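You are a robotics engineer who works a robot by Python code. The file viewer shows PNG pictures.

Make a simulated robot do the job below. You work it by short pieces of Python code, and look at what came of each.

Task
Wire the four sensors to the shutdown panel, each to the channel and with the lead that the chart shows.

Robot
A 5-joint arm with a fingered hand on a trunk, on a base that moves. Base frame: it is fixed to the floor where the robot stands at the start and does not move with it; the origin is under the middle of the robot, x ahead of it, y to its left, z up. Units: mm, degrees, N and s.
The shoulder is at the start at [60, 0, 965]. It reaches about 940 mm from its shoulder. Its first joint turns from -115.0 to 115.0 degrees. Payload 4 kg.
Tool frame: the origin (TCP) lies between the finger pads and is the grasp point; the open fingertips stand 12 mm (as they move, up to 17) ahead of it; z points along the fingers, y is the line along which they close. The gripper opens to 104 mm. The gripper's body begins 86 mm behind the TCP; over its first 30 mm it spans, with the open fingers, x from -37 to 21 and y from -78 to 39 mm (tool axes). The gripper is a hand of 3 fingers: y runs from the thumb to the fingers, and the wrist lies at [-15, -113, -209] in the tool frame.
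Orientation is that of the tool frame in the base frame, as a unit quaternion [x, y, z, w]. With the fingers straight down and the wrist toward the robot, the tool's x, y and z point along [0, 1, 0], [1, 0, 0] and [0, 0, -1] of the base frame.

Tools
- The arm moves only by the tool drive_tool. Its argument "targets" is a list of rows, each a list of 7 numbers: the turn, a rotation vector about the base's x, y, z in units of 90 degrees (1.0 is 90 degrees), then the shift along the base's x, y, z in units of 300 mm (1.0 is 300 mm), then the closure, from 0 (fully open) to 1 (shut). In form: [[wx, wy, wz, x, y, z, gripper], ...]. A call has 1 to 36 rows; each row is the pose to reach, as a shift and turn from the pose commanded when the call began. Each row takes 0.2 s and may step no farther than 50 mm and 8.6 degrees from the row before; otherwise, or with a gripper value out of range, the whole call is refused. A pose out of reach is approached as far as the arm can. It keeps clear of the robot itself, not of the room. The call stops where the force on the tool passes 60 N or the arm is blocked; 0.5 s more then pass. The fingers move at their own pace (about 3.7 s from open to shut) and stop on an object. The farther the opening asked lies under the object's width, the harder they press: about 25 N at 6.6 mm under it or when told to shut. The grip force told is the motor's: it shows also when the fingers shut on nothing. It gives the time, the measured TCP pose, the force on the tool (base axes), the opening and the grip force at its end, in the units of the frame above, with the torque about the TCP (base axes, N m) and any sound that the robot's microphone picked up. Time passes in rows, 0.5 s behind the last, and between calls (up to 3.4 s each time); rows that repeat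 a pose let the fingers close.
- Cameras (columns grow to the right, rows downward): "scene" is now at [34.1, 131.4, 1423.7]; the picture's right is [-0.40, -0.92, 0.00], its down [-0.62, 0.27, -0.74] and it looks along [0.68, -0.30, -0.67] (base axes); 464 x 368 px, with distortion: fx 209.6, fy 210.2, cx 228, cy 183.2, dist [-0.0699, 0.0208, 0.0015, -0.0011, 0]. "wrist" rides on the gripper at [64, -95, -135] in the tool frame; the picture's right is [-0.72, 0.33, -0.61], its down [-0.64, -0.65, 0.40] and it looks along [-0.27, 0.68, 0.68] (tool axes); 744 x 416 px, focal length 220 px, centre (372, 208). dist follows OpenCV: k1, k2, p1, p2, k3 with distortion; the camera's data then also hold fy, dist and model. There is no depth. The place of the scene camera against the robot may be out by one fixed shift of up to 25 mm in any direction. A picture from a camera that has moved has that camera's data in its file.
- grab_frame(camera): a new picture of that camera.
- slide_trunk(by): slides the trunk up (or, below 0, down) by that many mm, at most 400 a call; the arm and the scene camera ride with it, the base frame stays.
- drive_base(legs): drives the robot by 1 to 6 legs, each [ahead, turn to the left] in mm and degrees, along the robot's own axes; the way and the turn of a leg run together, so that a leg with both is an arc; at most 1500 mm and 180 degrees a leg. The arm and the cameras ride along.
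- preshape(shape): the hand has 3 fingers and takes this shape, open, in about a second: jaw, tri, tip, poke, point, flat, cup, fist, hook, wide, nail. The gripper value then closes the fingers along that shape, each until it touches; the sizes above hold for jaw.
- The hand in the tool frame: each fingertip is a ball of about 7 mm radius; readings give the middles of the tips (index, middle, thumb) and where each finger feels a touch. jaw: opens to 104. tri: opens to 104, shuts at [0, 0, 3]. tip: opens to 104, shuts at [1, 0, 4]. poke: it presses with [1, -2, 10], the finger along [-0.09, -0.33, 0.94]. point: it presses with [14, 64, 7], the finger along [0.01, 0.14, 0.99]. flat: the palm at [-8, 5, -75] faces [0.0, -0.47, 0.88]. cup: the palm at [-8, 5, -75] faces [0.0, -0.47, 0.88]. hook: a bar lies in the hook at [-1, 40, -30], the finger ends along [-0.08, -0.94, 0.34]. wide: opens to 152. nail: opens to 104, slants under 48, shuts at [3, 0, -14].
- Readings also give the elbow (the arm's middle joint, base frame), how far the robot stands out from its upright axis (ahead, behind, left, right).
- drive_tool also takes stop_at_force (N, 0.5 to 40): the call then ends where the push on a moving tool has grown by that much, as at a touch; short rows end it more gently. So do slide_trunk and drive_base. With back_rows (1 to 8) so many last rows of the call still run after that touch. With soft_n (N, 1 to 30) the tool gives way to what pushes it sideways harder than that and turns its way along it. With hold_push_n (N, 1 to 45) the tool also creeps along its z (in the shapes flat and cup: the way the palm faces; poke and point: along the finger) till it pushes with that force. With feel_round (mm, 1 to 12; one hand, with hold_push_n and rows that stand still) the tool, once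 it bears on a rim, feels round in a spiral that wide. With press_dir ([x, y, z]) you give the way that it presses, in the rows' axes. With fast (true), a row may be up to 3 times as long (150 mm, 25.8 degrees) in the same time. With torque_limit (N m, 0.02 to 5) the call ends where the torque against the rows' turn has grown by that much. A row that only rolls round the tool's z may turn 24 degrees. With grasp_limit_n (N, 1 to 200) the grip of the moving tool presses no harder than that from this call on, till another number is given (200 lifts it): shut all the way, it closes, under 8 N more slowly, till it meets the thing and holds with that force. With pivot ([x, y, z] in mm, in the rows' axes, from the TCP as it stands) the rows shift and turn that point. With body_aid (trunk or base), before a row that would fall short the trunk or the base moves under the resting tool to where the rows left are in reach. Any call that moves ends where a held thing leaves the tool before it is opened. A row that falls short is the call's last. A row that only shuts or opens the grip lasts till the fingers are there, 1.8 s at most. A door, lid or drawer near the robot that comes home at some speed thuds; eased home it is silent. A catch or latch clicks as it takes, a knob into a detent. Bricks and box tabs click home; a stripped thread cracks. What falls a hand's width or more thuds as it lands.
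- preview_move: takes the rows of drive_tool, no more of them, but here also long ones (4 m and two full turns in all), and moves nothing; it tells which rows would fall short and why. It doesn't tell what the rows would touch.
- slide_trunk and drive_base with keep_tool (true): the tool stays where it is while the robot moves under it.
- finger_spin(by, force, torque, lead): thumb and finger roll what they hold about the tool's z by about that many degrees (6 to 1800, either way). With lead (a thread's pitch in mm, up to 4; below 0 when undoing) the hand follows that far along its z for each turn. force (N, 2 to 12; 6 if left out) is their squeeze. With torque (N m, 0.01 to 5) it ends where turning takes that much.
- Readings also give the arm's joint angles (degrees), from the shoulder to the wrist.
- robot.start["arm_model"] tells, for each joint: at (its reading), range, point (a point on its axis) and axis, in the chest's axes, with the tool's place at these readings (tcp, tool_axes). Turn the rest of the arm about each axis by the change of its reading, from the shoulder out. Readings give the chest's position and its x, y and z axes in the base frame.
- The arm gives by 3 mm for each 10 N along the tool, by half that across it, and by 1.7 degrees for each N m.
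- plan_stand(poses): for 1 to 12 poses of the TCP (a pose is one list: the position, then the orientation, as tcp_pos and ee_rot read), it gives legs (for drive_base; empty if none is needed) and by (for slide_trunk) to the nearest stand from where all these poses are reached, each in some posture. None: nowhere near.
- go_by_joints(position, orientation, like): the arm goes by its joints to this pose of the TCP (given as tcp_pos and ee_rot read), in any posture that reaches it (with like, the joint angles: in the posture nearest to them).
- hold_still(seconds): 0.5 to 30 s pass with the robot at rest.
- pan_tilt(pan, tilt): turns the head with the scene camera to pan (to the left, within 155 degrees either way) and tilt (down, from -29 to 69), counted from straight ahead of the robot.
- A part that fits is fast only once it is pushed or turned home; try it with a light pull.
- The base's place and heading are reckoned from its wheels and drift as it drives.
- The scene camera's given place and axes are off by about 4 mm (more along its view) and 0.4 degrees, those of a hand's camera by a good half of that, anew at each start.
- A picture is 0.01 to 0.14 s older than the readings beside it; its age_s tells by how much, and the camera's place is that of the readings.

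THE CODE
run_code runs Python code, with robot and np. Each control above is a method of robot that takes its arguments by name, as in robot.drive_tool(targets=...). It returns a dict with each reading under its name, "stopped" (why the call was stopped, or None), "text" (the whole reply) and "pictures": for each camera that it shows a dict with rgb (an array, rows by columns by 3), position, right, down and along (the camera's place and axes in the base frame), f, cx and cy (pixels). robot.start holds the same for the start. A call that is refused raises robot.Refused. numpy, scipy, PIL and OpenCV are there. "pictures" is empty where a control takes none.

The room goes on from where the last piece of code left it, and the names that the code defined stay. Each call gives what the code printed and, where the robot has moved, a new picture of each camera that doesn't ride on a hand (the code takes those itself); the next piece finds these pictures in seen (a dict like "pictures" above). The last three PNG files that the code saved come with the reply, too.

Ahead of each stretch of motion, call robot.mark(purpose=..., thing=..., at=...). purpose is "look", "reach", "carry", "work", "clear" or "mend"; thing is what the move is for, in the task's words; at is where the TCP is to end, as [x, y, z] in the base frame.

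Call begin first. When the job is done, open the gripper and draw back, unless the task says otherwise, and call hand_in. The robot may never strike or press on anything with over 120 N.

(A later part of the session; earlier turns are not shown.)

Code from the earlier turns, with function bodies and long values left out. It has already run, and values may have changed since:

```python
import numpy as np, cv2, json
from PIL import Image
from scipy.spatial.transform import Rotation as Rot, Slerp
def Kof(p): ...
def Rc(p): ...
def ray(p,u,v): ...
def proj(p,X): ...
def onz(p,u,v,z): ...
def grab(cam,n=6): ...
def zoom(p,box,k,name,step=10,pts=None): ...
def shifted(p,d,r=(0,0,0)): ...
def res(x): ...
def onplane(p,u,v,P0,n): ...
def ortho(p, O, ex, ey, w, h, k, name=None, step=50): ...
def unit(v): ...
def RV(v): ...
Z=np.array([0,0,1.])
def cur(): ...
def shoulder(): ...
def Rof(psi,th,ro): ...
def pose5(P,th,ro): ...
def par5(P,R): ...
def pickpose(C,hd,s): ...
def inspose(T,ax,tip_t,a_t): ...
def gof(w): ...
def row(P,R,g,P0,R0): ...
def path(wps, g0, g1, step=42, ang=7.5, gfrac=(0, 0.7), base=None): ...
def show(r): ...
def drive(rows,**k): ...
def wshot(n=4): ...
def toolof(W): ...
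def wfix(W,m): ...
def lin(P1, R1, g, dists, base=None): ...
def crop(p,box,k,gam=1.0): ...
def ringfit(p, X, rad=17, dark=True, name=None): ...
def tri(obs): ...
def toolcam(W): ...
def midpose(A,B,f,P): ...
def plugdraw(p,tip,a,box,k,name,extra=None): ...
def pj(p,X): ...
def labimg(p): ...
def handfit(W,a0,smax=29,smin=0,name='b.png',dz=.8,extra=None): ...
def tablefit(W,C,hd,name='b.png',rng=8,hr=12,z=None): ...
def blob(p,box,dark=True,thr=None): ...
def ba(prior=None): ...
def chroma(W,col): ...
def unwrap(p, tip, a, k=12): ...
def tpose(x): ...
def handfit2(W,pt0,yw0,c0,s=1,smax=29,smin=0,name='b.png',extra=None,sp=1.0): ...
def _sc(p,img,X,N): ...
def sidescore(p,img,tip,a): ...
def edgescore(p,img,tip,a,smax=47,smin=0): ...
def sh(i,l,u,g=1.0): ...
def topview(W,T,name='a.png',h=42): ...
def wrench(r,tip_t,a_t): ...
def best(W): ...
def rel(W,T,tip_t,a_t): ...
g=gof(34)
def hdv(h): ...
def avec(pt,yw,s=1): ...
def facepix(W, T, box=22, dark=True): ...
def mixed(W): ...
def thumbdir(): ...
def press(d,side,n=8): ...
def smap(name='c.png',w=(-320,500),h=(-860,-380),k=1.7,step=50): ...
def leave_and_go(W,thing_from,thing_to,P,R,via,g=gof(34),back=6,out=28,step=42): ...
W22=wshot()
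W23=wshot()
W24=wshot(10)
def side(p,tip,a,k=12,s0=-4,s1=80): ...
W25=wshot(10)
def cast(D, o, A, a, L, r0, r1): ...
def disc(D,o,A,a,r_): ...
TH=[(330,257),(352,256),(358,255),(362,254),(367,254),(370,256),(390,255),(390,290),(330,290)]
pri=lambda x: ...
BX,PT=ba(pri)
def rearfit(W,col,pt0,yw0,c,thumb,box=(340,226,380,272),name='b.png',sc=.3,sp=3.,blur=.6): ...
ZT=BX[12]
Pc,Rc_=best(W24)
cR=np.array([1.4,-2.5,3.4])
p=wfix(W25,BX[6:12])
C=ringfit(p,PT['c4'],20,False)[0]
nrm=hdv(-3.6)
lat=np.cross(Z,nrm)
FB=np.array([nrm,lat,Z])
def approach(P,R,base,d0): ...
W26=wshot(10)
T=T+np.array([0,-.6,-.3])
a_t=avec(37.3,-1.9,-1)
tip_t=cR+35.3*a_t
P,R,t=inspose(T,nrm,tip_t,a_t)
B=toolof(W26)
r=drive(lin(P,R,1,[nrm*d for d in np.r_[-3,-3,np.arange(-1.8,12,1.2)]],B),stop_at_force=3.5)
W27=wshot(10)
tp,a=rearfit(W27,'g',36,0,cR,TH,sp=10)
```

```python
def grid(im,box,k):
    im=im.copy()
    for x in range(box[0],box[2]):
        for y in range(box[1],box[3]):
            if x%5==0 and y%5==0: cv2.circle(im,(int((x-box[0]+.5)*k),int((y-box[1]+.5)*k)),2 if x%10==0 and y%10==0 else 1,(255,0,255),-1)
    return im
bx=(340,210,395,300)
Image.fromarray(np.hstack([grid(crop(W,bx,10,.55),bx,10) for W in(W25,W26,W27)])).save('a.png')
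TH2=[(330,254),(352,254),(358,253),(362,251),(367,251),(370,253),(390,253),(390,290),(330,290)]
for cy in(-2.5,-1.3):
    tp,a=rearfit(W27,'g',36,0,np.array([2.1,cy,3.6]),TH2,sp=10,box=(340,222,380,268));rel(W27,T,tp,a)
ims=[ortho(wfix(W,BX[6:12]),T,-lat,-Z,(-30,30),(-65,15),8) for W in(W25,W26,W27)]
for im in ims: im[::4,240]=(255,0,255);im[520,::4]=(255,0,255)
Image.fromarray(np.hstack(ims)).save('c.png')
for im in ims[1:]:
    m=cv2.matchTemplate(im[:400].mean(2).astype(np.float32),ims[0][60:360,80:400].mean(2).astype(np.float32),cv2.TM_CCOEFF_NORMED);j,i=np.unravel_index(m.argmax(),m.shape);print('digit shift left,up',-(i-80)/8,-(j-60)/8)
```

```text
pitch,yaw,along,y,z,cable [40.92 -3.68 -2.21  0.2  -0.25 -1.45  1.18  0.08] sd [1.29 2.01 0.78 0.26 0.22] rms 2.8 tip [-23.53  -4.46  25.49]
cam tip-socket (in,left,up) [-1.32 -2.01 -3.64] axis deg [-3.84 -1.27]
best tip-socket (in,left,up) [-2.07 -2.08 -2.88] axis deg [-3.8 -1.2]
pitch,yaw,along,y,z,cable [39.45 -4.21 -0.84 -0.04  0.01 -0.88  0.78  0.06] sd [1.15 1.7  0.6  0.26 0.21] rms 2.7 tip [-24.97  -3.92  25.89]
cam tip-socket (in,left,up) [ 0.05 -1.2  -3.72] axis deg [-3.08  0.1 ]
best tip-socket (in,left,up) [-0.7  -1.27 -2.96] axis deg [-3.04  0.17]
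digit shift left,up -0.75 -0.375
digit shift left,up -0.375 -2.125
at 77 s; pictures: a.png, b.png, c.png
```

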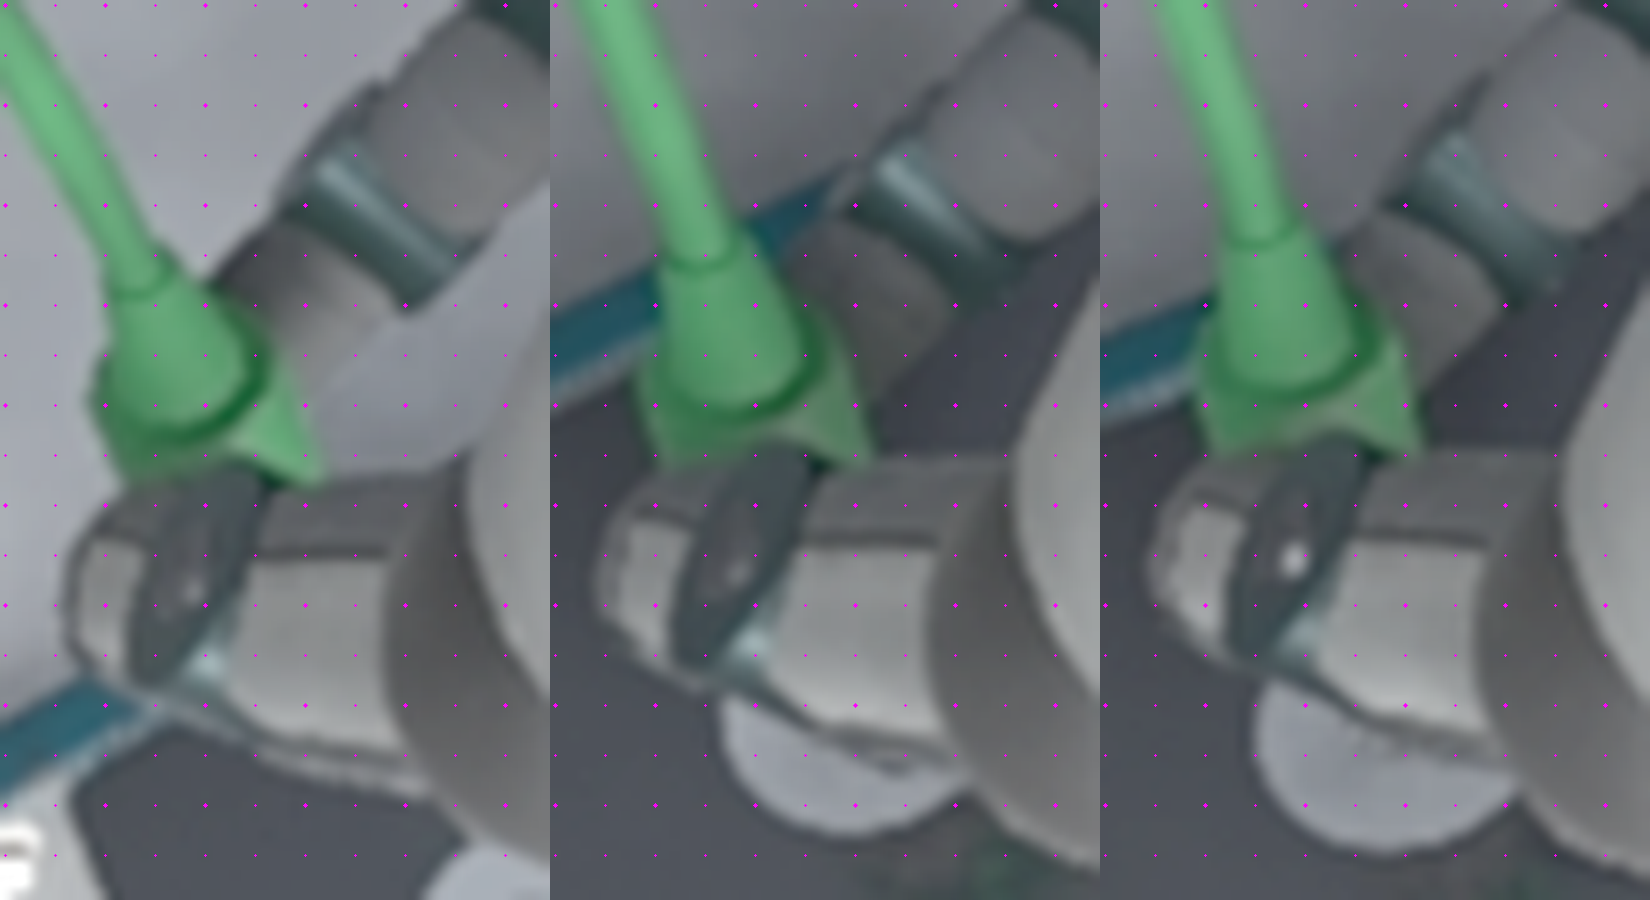

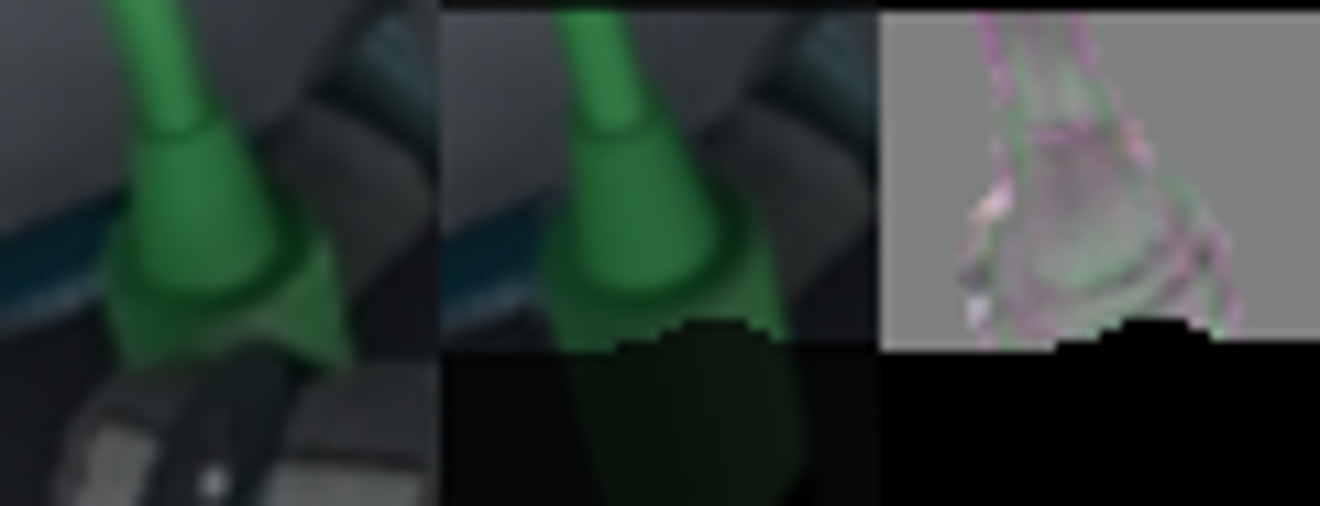

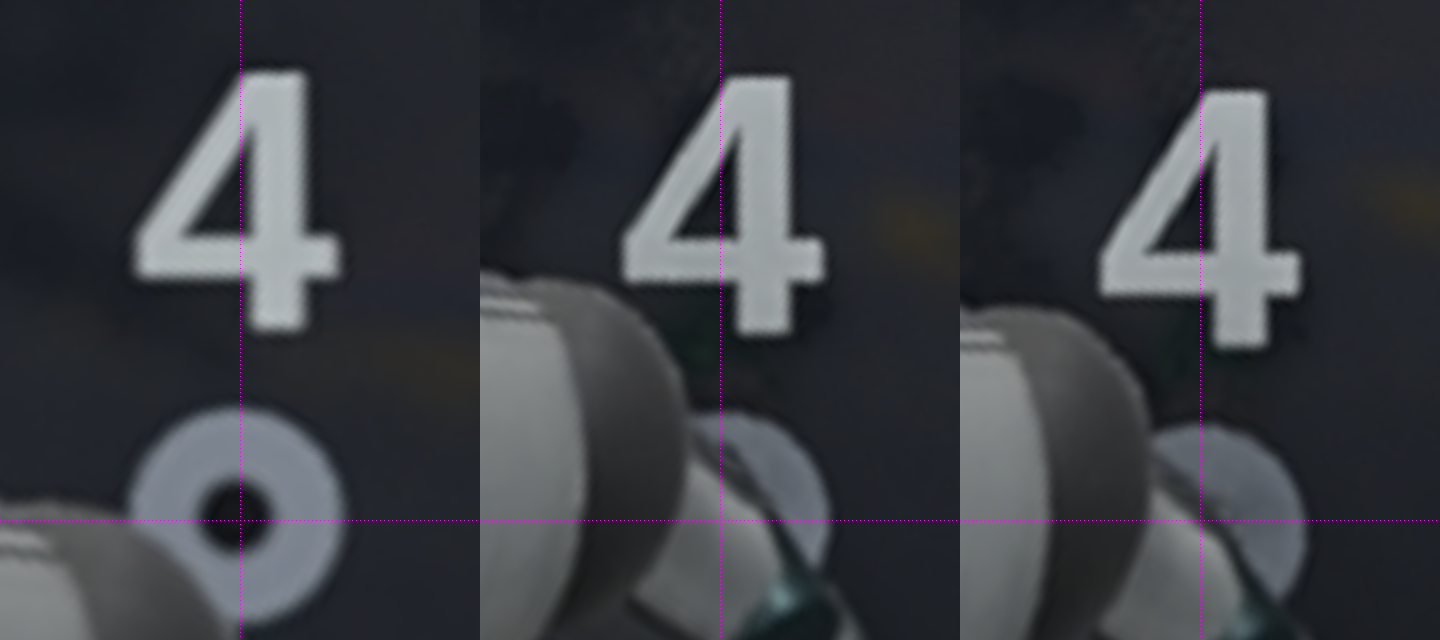

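```python
r=drive([sh(-1.5,.8,.8),sh(-2,1.7,1.5)]+[sh(d,1.7,1.5) for d in np.arange(-1,12,1.1)],stop_at_force=4.5)
W28=wshot(10)
def digit(W,Wref,C):
    a,b=[ortho(wfix(w,BX[6:12]),C,-lat,-Z,(-30,30),(-65,15),8).mean(2).astype(np.float32) for w in(Wref,W)]
    m=cv2.matchTemplate(b[:400],a[60:350,110:380],cv2.TM_CCOEFF_NORMED);j,i=np.unravel_index(m.argmax(),m.shape);return C-lat*(i-110)/8-Z*(j-60)/8
def pinch(r):
    t=np.array(r['fingertips']);c=(t[0]+t[2])/2
    if r.get('touch') and r['touch'][0] and r['touch'][2]: c=(c+(np.array(r['touch'][0])+r['touch'][2])/2)/2
    return c
C4=C+.3*lat-.3*Z
tp,a=rearfit(W28,'g',36,0,pinch(r),TH2,sp=10,box=(340,222,380,268));rel(W28,digit(W28,W25,C4),tp,a);wrench(r,tp,a)
Image.fromarray(np.hstack([grid(crop(W,bx,10,.55),bx,10) for W in(W27,W28)])).save('a.png')
```

```text
{'stopped': "stopped in row 8: the force on the tool changed by as much as was asked; the commanded pose now lies on the row's line, as far along as the tool got", 'time': 79.5, 'tcp_pos': [741.6, -185.8, 883.9], 'ee_rot': [-0.121, 0.869, -0.395, 0.272], 'ft_force': [-2.1, -0.1, -0.5], 'wrist_torque': [-0.01, 0.01, -0.01], 'grip_width': 8.0, 'grip_force': 25.3, 'fingertips': [[1.1, 9.3, 4.5], [-9.1, -3.2, -58.8], [1.4, -12.9, 2.4]]}
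touch: [[0.8, 5.6, 4.5], -, [0.8, -8.8, 3.6]] | joint angles: [12.2, 40.5, 0.0, 73.6, 0.0, 38.1, -126.0] | joints allow a turn about the tool's z of: [0.0, 0.0] | stopped in row 8: the force on the tool changed by as much as was asked; the commanded pose now lies on the row's line, as far along as the tool got
pitch,yaw,along,y,z,cable [36.84 -1.89 -0.79  0.08 -0.15 -1.51  1.42  0.08] sd [1.41 1.85 0.72 0.26 0.23] rms 2.4 tip [-27.23  -2.78  24.73]
cam tip-socket (in,left,up) [-0.88  2.55  1.23] axis deg [0.4  0.05]
best tip-socket (in,left,up) [-0.54  3.59  1.13] axis deg [0.47 0.11]
F(in,left,up) [-2.09 -0.23  0.  ] M at pin [-0.01  0.01  0.  ]
at 79 s; pictures: scene, b.png, a.png
```

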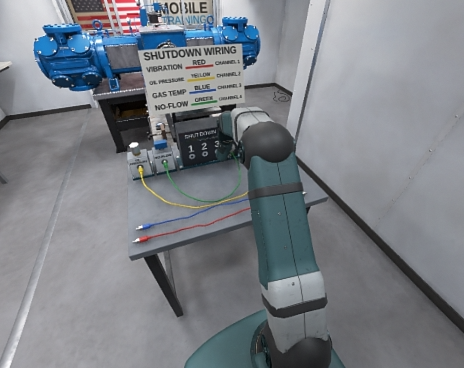

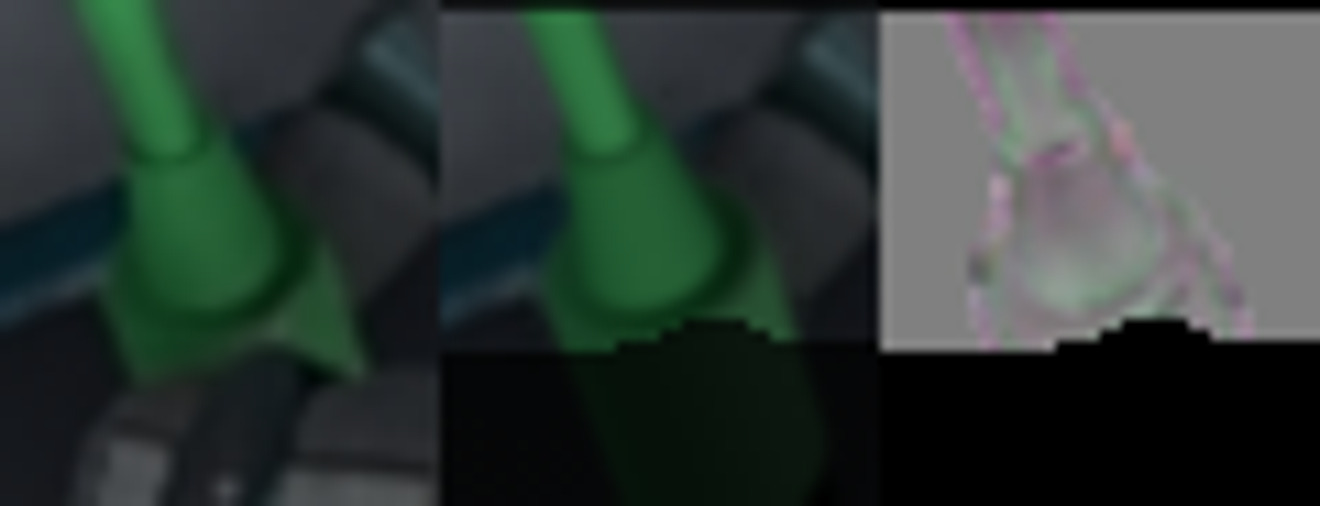

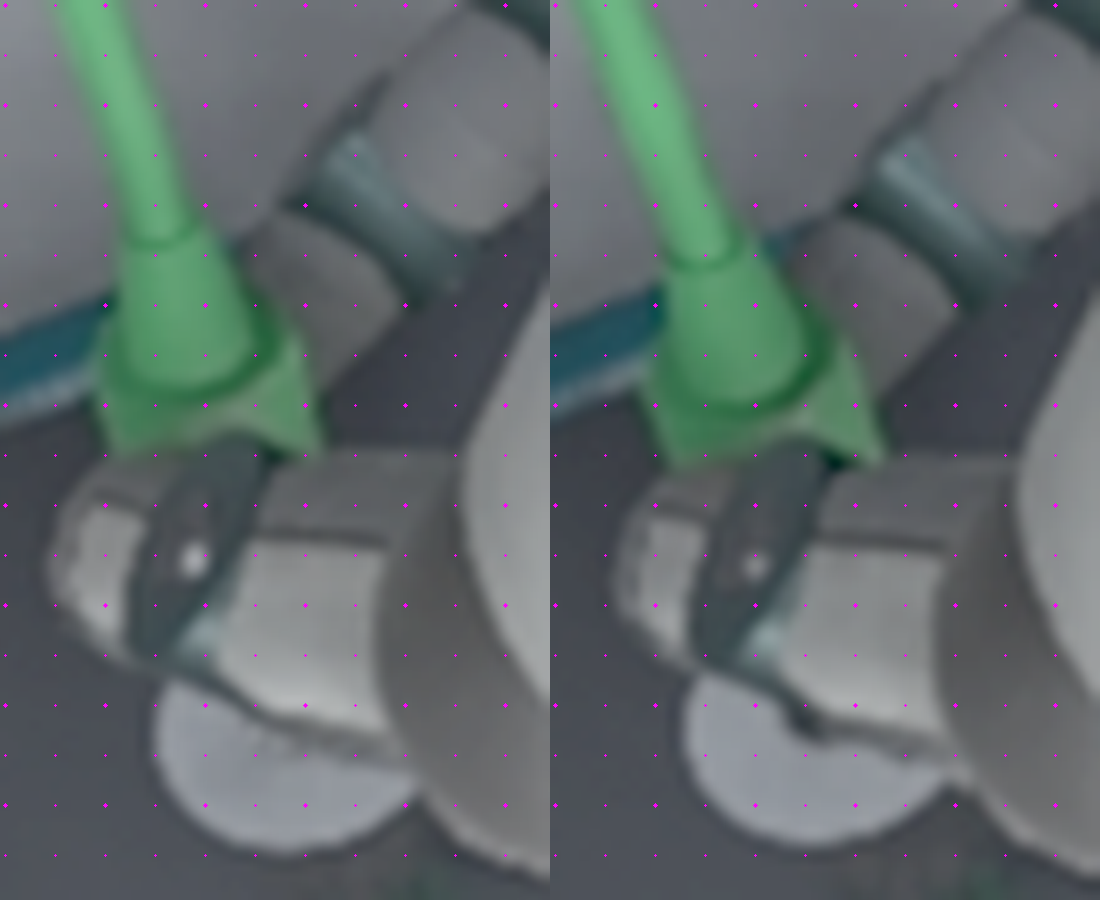

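```python
r=drive([sh(-1.5,-1,-.3),sh(-1.5,-2,-.7)])
r=drive([[0,0,0,0,0,0,1.0]]*10,hold_push_n=10,feel_round=4,press_dir=nrm.tolist())
W29=wshot(10)
tp,a=rearfit(W29,'g',36,0,pinch(r),TH2,sp=10,box=(340,222,380,268));rel(W29,digit(W29,W25,C4),tp,a);wrench(r,tp,a)
Image.fromarray(np.hstack([grid(crop(W,bx,10,.55),bx,10) for W in(W28,W29)])).save('a.png')
```

```text
{'stopped': None, 'time': 80.3, 'tcp_pos': [741.7, -187.6, 885.0], 'ee_rot': [-0.121, 0.869, -0.396, 0.272], 'ft_force': [0.8, -0.5, -0.7], 'wrist_torque': [0.01, -0.01, 0.0], 'grip_width': 7.0, 'grip_force': 11.2, 'fingertips': [[1.2, 10.2, 4.1], [-9.1, -3.2, -58.8], [0.1, -14.5, 3.0]]}
touch: [[1.0, 4.8, 4.0], -, [0.3, -9.5, 2.0]] | joint angles: [12.4, 40.4, 0.0, 73.8, 0.0, 38.0, -126.2] | joints allow a turn about the tool's z of: [0.0, 0.0]
{'stopped': None, 'time': 98.2, 'tcp_pos': [750.2, -188.9, 885.3], 'ee_rot': [-0.12, 0.873, -0.392, 0.264], 'ft_force': [-6.9, 1.8, -1.8], 'wrist_torque': [0.05, 0.06, -0.04], 'grip_width': 6.9, 'grip_force': 25.0, 'fingertips': [[0.7, 9.6, 4.6], [-8.0, -2.1, -58.8], [-0.8, -14.5, 2.1]]}
mean force: [-5.26, -0.29, -0.91] | touch: [[0.7, 5.3, 4.5], -, [0.0, -8.9, 2.3]] | joint angles: [12.4, 42.7, 0.0, 69.3, 0.0, 41.2, -125.8] | joints allow a turn about the tool's z of: [0.0, 0.0] | the tool went since the first touch: [2.2, -1.4, 1.5]
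pitch,yaw,along,y,z,cable [36.63  1.29 -1.56 -0.03  0.06 -0.03  0.56  0.13] sd [1.36 1.76 0.76 0.26 0.24] rms 2.7 tip [-27.45  -1.38  23.97]
cam tip-socket (in,left,up) [7.84 1.3  1.15] axis deg [ 2.34 -2.93]
best tip-socket (in,left,up) [8.01 1.67 0.65] axis deg [ 2.36 -2.97]
F(in,left,up) [-5.23 -0.62 -0.41] M at pin [ 0.05  0.04 -0.01]
at 98 s; pictures: scene, b.png, a.png
```

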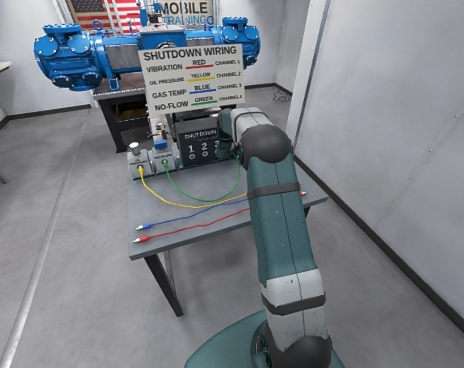

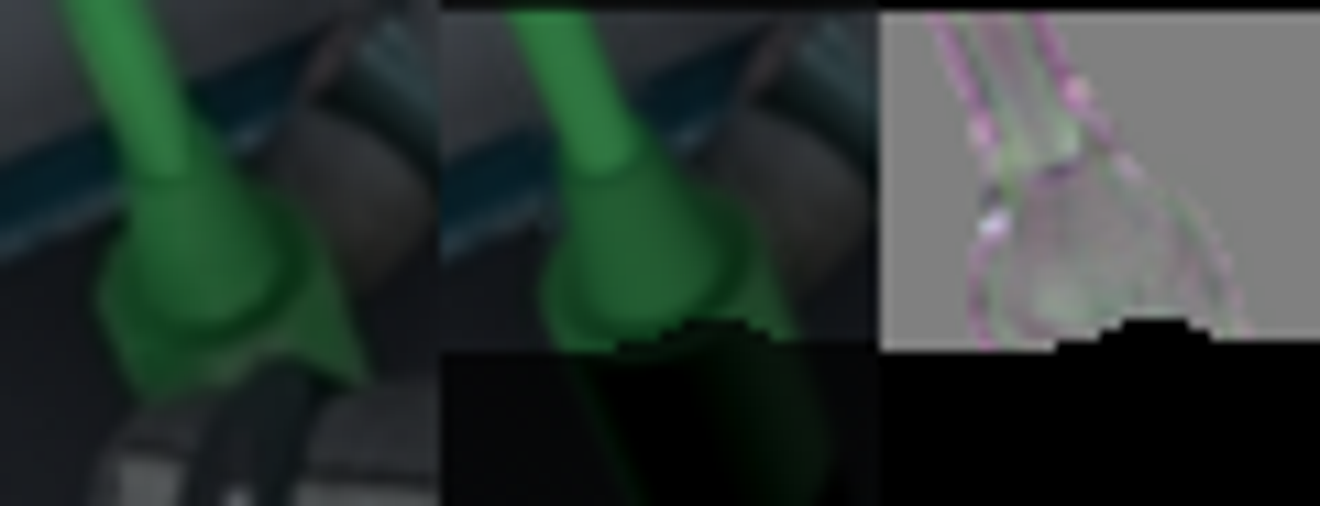

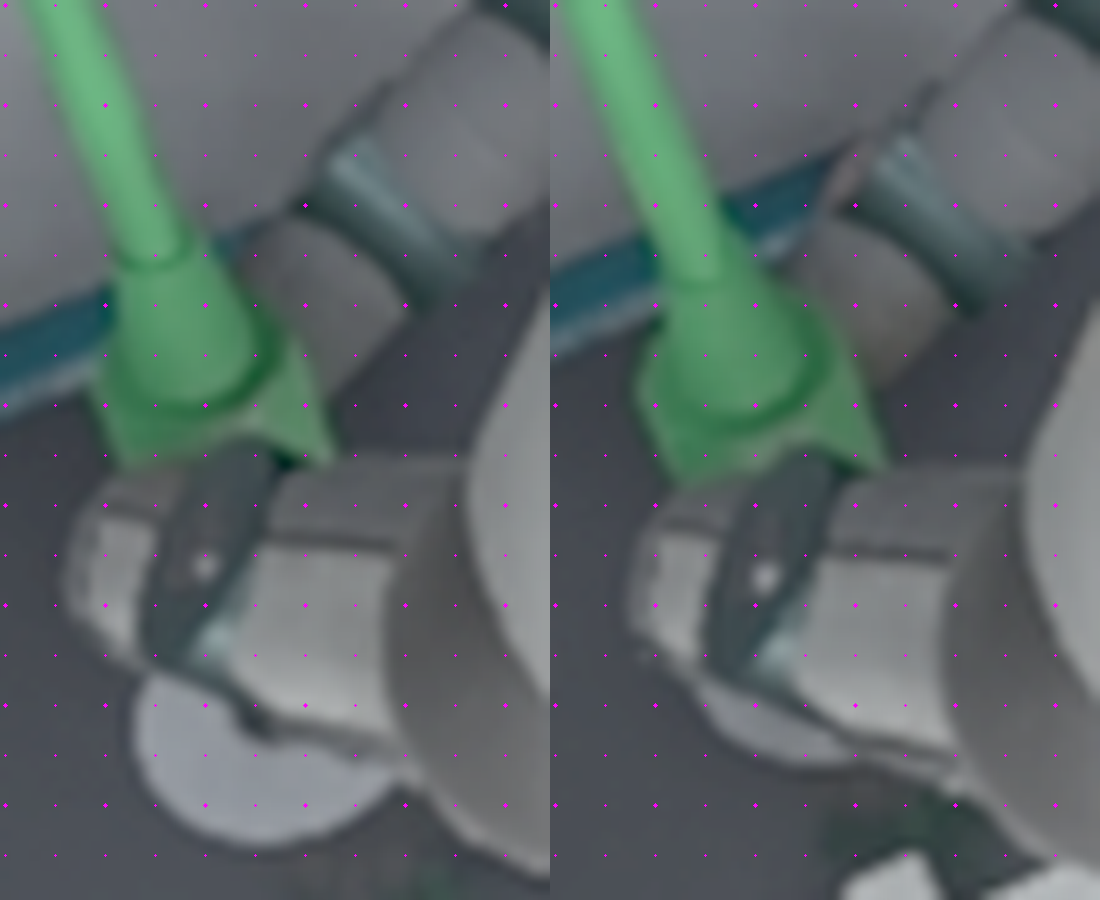

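```python
r=drive([sh(2,.7,-.9),sh(4,1,-1.2),sh(6,.8,-1),sh(8,.5,-.7),sh(9.7,.1,-.3),sh(11,0,-.2),sh(11,0,-.2)])
W30=wshot(10)
tp,a=rearfit(W30,'g',36,0,pinch(r),TH2,sp=10,box=(336,218,380,268));rel(W30,digit(W30,W25,C4),tp,a);wrench(r,tp,a)
Image.fromarray(np.hstack([grid(crop(W,bx,10,.55),bx,10) for W in(W29,W30)])).save('a.png')
```

```text
{'stopped': None, 'time': 99.8, 'tcp_pos': [755.7, -188.9, 884.5], 'ee_rot': [-0.122, 0.874, -0.39, 0.262], 'ft_force': [-19.2, 5.5, -2.3], 'wrist_torque': [0.04, 0.07, -0.03], 'grip_width': 7.7, 'grip_force': 25.1, 'fingertips': [[1.5, 9.5, 4.2], [-8.2, -2.1, -58.0], [1.5, -12.7, 2.0]]}
touch: [[1.6, 5.8, 3.8], -, [1.6, -8.5, 1.6]] | joint angles: [12.2, 44.5, 0.0, 66.3, 0.0, 42.9, -125.6] | joints allow a turn about the tool's z of: [0.0, 0.0] | heard: snap
pitch,yaw,along,y,z,cable [34.05 -2.9  -2.6  -0.1   0.19 -0.69  1.38  0.26] sd [1.24 1.59 0.63 0.26 0.23] rms 2.5 tip [-25.98  -3.26  21.73]
cam tip-socket (in,left,up) [12.13  1.31  1.4 ] axis deg [1.46 1.42]
best tip-socket (in,left,up) [11.7   2.02  1.07] axis deg [1.57 1.45]
F(in,left,up) [-19.51   4.28  -1.8 ] M at pin [ 0.03  0.01 -0.1 ]
at 100 s; pictures: scene, b.png, a.png
```

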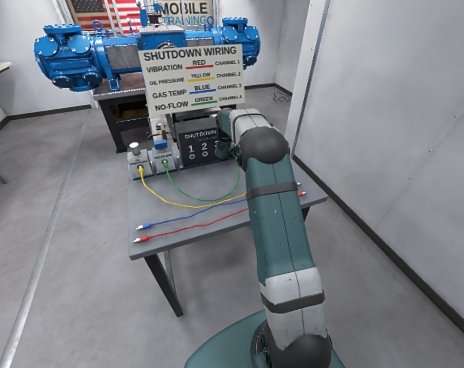

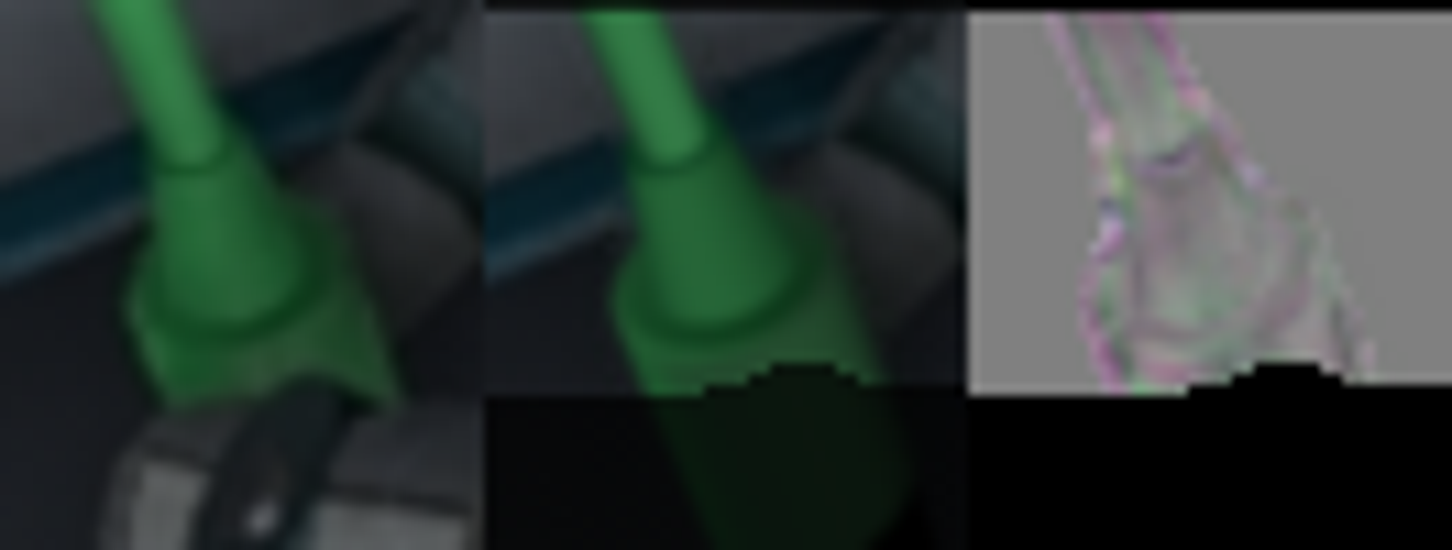

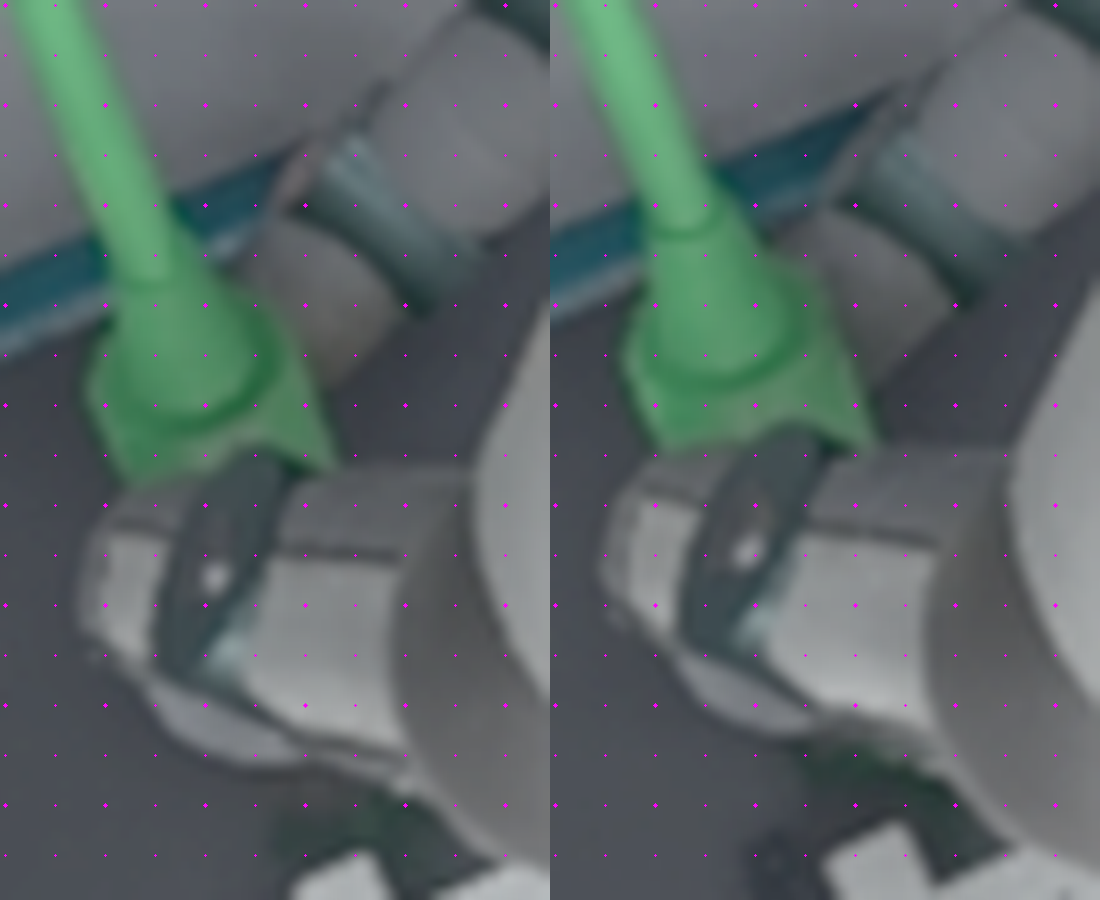

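```python
r=drive([sh(-3,.3,-.3),sh(-6,.6,-.6),sh(-8.3,.9,-.8),sh(-10,1,-1),sh(-10,1,-1)])
W31=wshot(10)
tp,a=rearfit(W31,'g',36,0,pinch(r),TH2,sp=10,box=(336,218,380,268),name='x.jpg');rel(W31,digit(W31,W25,C4),tp,a);wrench(r,tp,a)
ortho(wfix(W31,BX[6:12]),[0,0,ZT+8],[0,-1,0],[-1,0,0],(130,330),(-700,-560),5,'b.png',10);smap()
```

```text
{'stopped': None, 'time': 100.9, 'tcp_pos': [755.2, -189.3, 883.7], 'ee_rot': [-0.12, 0.873, -0.391, 0.265], 'ft_force': [-1.7, 0.5, -2.4], 'wrist_torque': [0.03, 0.04, 0.02], 'grip_width': 7.4, 'grip_force': 25.0, 'fingertips': [[0.7, 10.4, 4.3], [-8.2, -2.1, -58.0], [0.3, -13.4, 1.4]]}
touch: [[1.7, 5.8, 4.4], -, [1.0, -8.3, 2.4]] | joint angles: [12.3, 43.4, 0.0, 68.2, 0.0, 41.4, -125.8] | joints allow a turn about the tool's z of: [0.0, 0.0]
pitch,yaw,along,y,z,cable [34.82 -1.2  -1.91 -0.06  0.1   0.75 -0.19  0.2 ] sd [1.17 1.62 0.66 0.26 0.24] rms 2.3 tip [-27.    -2.15  22.67]
cam tip-socket (in,left,up) [10.41  1.81  1.18] axis deg [2.26 0.18]
best tip-socket (in,left,up) [11.26  1.8   0.32] axis deg [2.21 0.16]
F(in,left,up) [-1.73  0.39 -1.9 ] M at pin [ 0.02 -0.01  0.01]
at 101 s; pictures: scene, b.png, c.png
```

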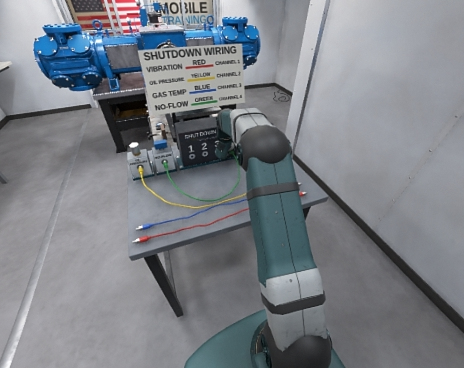

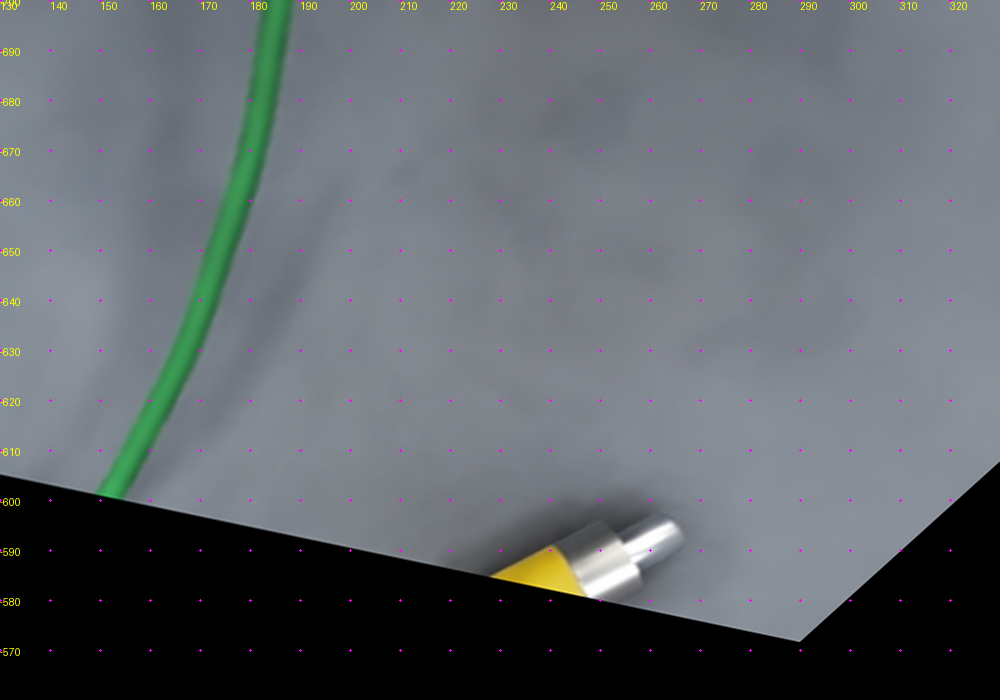

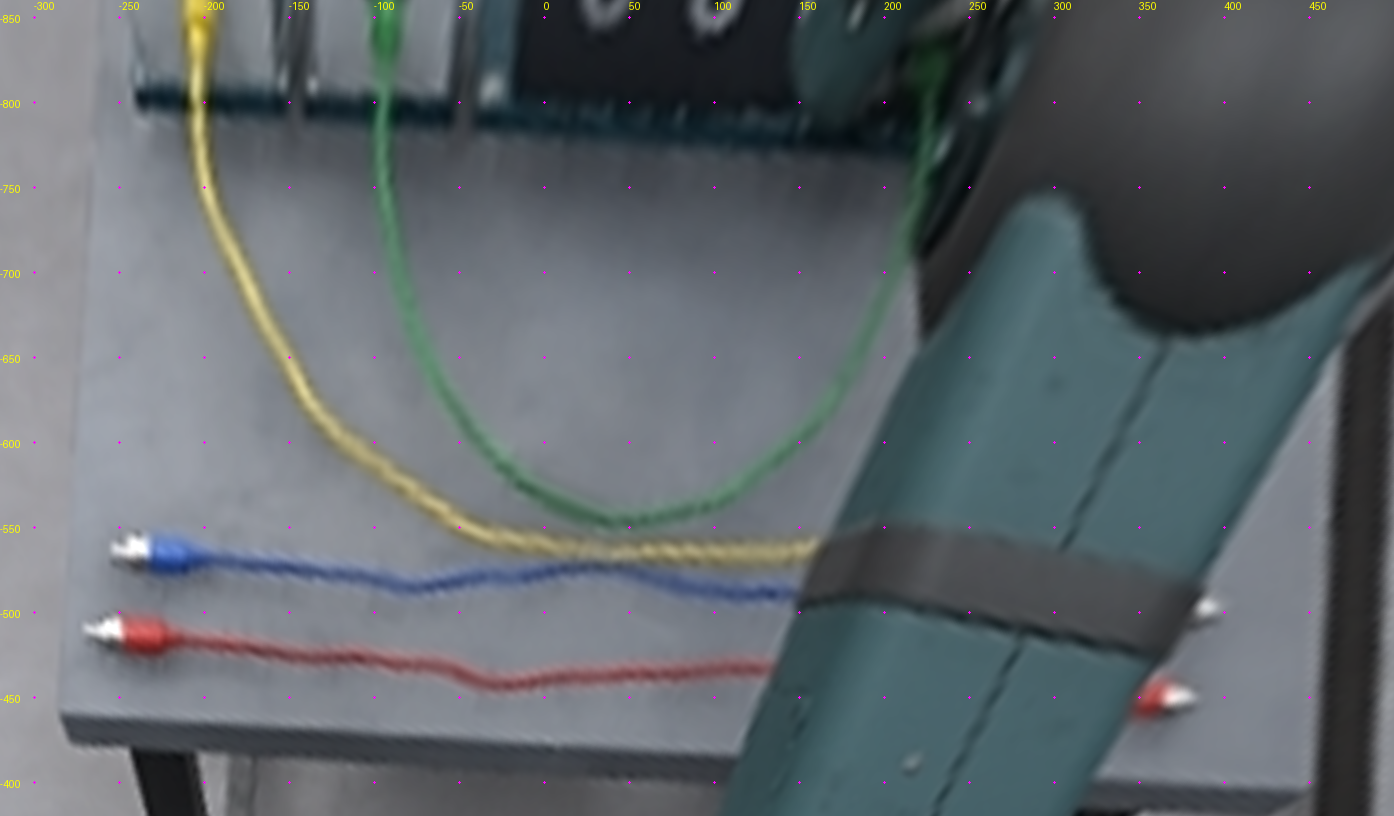

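```python
r=drive([sh(-2,.2,-.5),sh(-3.6,.3,-.9),sh(-3.6,.3,-.9)])
W32=wshot(10)
tp,a=rearfit(W32,'g',36,0,pinch(r),TH2,sp=10,box=(336,218,380,268),name='x.jpg');rel(W32,digit(W32,W25,C4),tp,a);wrench(r,tp,a)
xy=tablefit(W26,[579,-236],-62,name='b.png',rng=6,hr=8)
ortho(wfix(W25,BX[6:12]),[0,0,ZT+8],[0,-1,0],[-1,0,0],(100,330),(-660,-480),4,'a.png',20)
for hd,C_ in[(-78,[578,-235]),(-78,[553,-247])]: print(pickpose([*C_,829],hd,-1)[2])
```

```text
{'stopped': None, 'time': 101.7, 'tcp_pos': [752.7, -189.7, 883.6], 'ee_rot': [-0.119, 0.872, -0.393, 0.266], 'ft_force': [7.0, 0.2, -0.5], 'wrist_torque': [0.02, -0.03, 0.04], 'grip_width': 7.2, 'grip_force': 25.2, 'fingertips': [[1.2, 8.9, 4.1], [-8.2, -2.1, -58.0], [0.0, -13.9, 2.0]]}
touch: [[1.4, 5.8, 4.3], -, [0.4, -8.6, 1.0]] | joint angles: [12.3, 42.8, 0.0, 69.2, 0.0, 40.7, -125.9] | joints allow a turn about the tool's z of: [0.0, 0.0]
pitch,yaw,along,y,z,cable [34.93 -0.88 -0.66 -0.    0.07  1.17 -0.58  0.15] sd [1.24 1.75 0.68 0.26 0.24] rms 2.4 tip [-28.18  -2.49  23.13]
cam tip-socket (in,left,up) [11.06  1.37  1.38] axis deg [2.29 0.04]
best tip-socket (in,left,up) [10.97  2.3   0.92] axis deg [2.23 0.04]
F(in,left,up) [6.97 0.64 0.  ] M at pin [ 0.02 -0.03  0.01]
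tablefit [ 578.87 -233.43  -63.2 ] -527.6840677627126
31.38846747973583
34.039887948268095
at 102 s; pictures: scene, b.png, a.png
```

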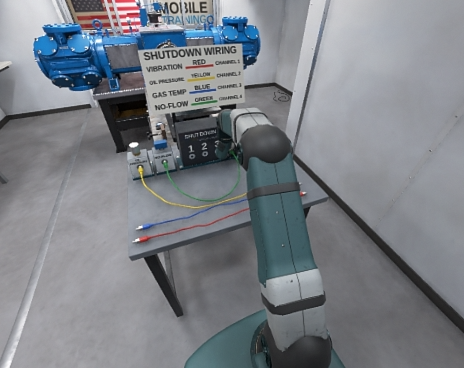

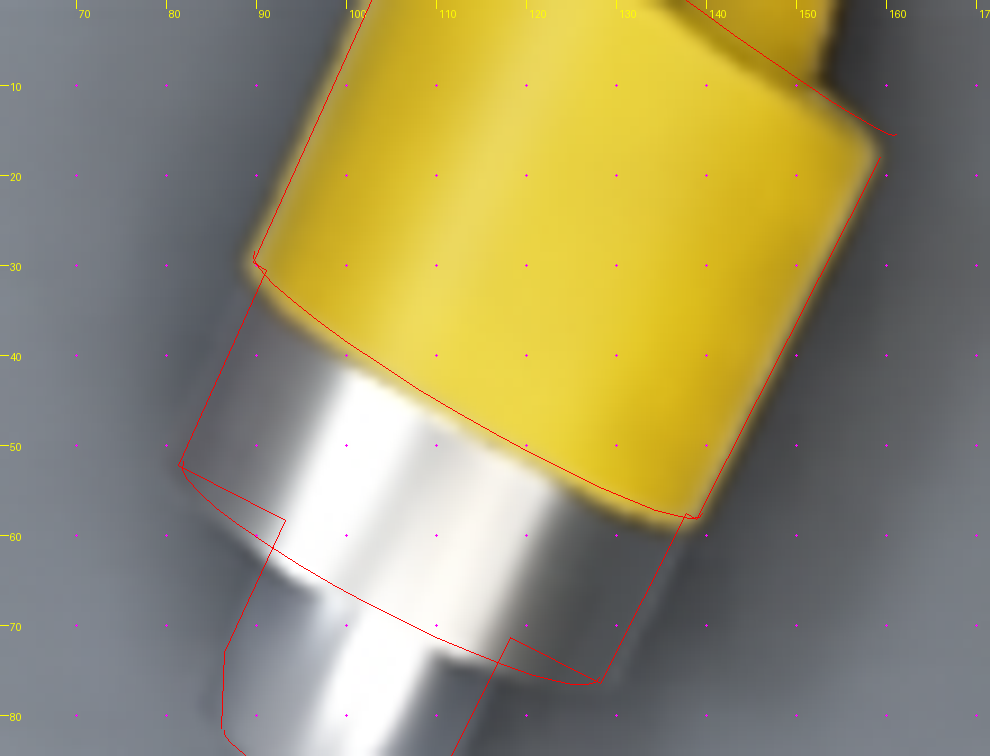

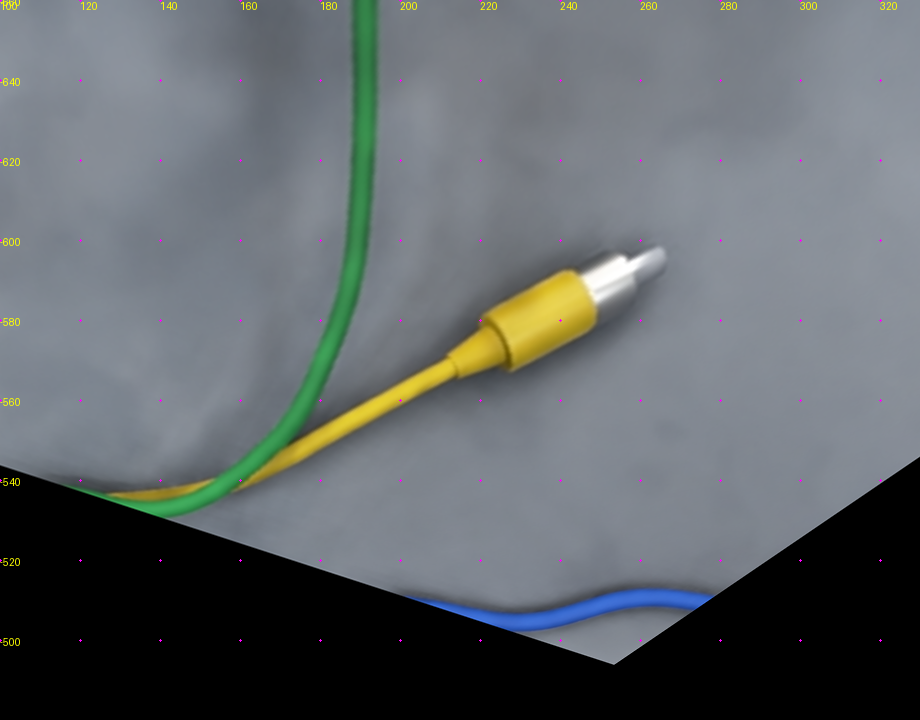

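```python
n_=hdv(-63+90)
Cl=np.array([579.2,-234,829.9])-n_*3
P1,R1,ph=pickpose(Cl,-73,-1);P,R,ph=pickpose(Cl-hdv(22)*14,-74.5,-1);print(ph)
P0,R0_=best(W32);Pw=P0-R0_[:,2]*34+Z*4
robot.mark(purpose='clear',thing='green lead at channel 4',at=Pw.round().tolist())
r=drive([sh(2,0,0,g)]+[row(P0+(Pw-P0)*f,pose5(P0+(Pw-P0)*f,*par5(P0,R0_)[1:3]),g,P0,R0_) for f in(.25,.65,1)])
W33=wshot();A=best(W33)
Image.fromarray(W33['rgb']).resize((1488,832),Image.BICUBIC).save('c.png')
robot.mark(purpose='reach',thing='yellow lead, right plug',at=P.round().tolist())
r=drive(path([midpose(A,(P,R),.4,[665,-205,915]),midpose(A,(P1,R1),.97,P1+[2,0,32]),(P1+[0,0,3],R1),(P,R)],g,g,step=17,ang=7.5,base=A))
W34=wshot();print(best(W34)[0],P)
Image.fromarray(W34['rgb']).resize((1488,832),Image.BICUBIC).save('a.png')
tp,a=rearfit(W34,'y',ph,5,np.array([0,8,4.5]),[(330,268),(390,266),(390,290),(330,290)],box=(342,215,386,268),sp=3,sc=2)
```

```text
37.339662161166224
{'stopped': None, 'time': 103.0, 'tcp_pos': [730.6, -169.0, 908.3], 'ee_rot': [-0.127, 0.871, -0.39, 0.27], 'ft_force': [0.6, -1.0, -0.4], 'wrist_torque': [-0.03, -0.01, -0.02], 'grip_width': 34.7, 'grip_force': 0.0, 'fingertips': [[0.4, 25.0, 4.2], [-7.7, -4.0, -48.5], [0.7, -24.8, 3.4]]}
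joint angles: [11.0, 36.6, 0.0, 76.0, 0.0, 40.1, -125.6] | joints allow a turn about the tool's z of: [0.0, 0.0]
{'stopped': None, 'time': 106.6, 'tcp_pos': [566.1, -236.6, 832.0], 'ee_rot': [0.571, 0.755, -0.194, 0.257], 'ft_force': [0.3, 0.4, -0.2], 'wrist_torque': [0.02, 0.0, 0.02], 'grip_width': 35.4, 'grip_force': 0.0, 'fingertips': [[0.4, 25.0, 4.2], [-8.2, -4.4, -46.9], [0.7, -24.8, 3.4]]}
joint angles: [23.1, 20.7, 0.0, 122.5, 0.0, -14.0, -51.9] | joints allow a turn about the tool's z of: [0.0, 0.0]
[ 566.26 -236.91  831.8 ] [ 564.8  -238.4   833.07]
pitch,yaw,along,y,z,cable [39.82  9.48 -1.25  4.09  2.47 -1.02  2.46  0.2 ] sd [0.28 0.32 0.41 0.25 0.2 ] rms 5.4 tip [-24.82  17.82  28.42]
at 107 s; pictures: scene, c.png, a.png, b.png
```

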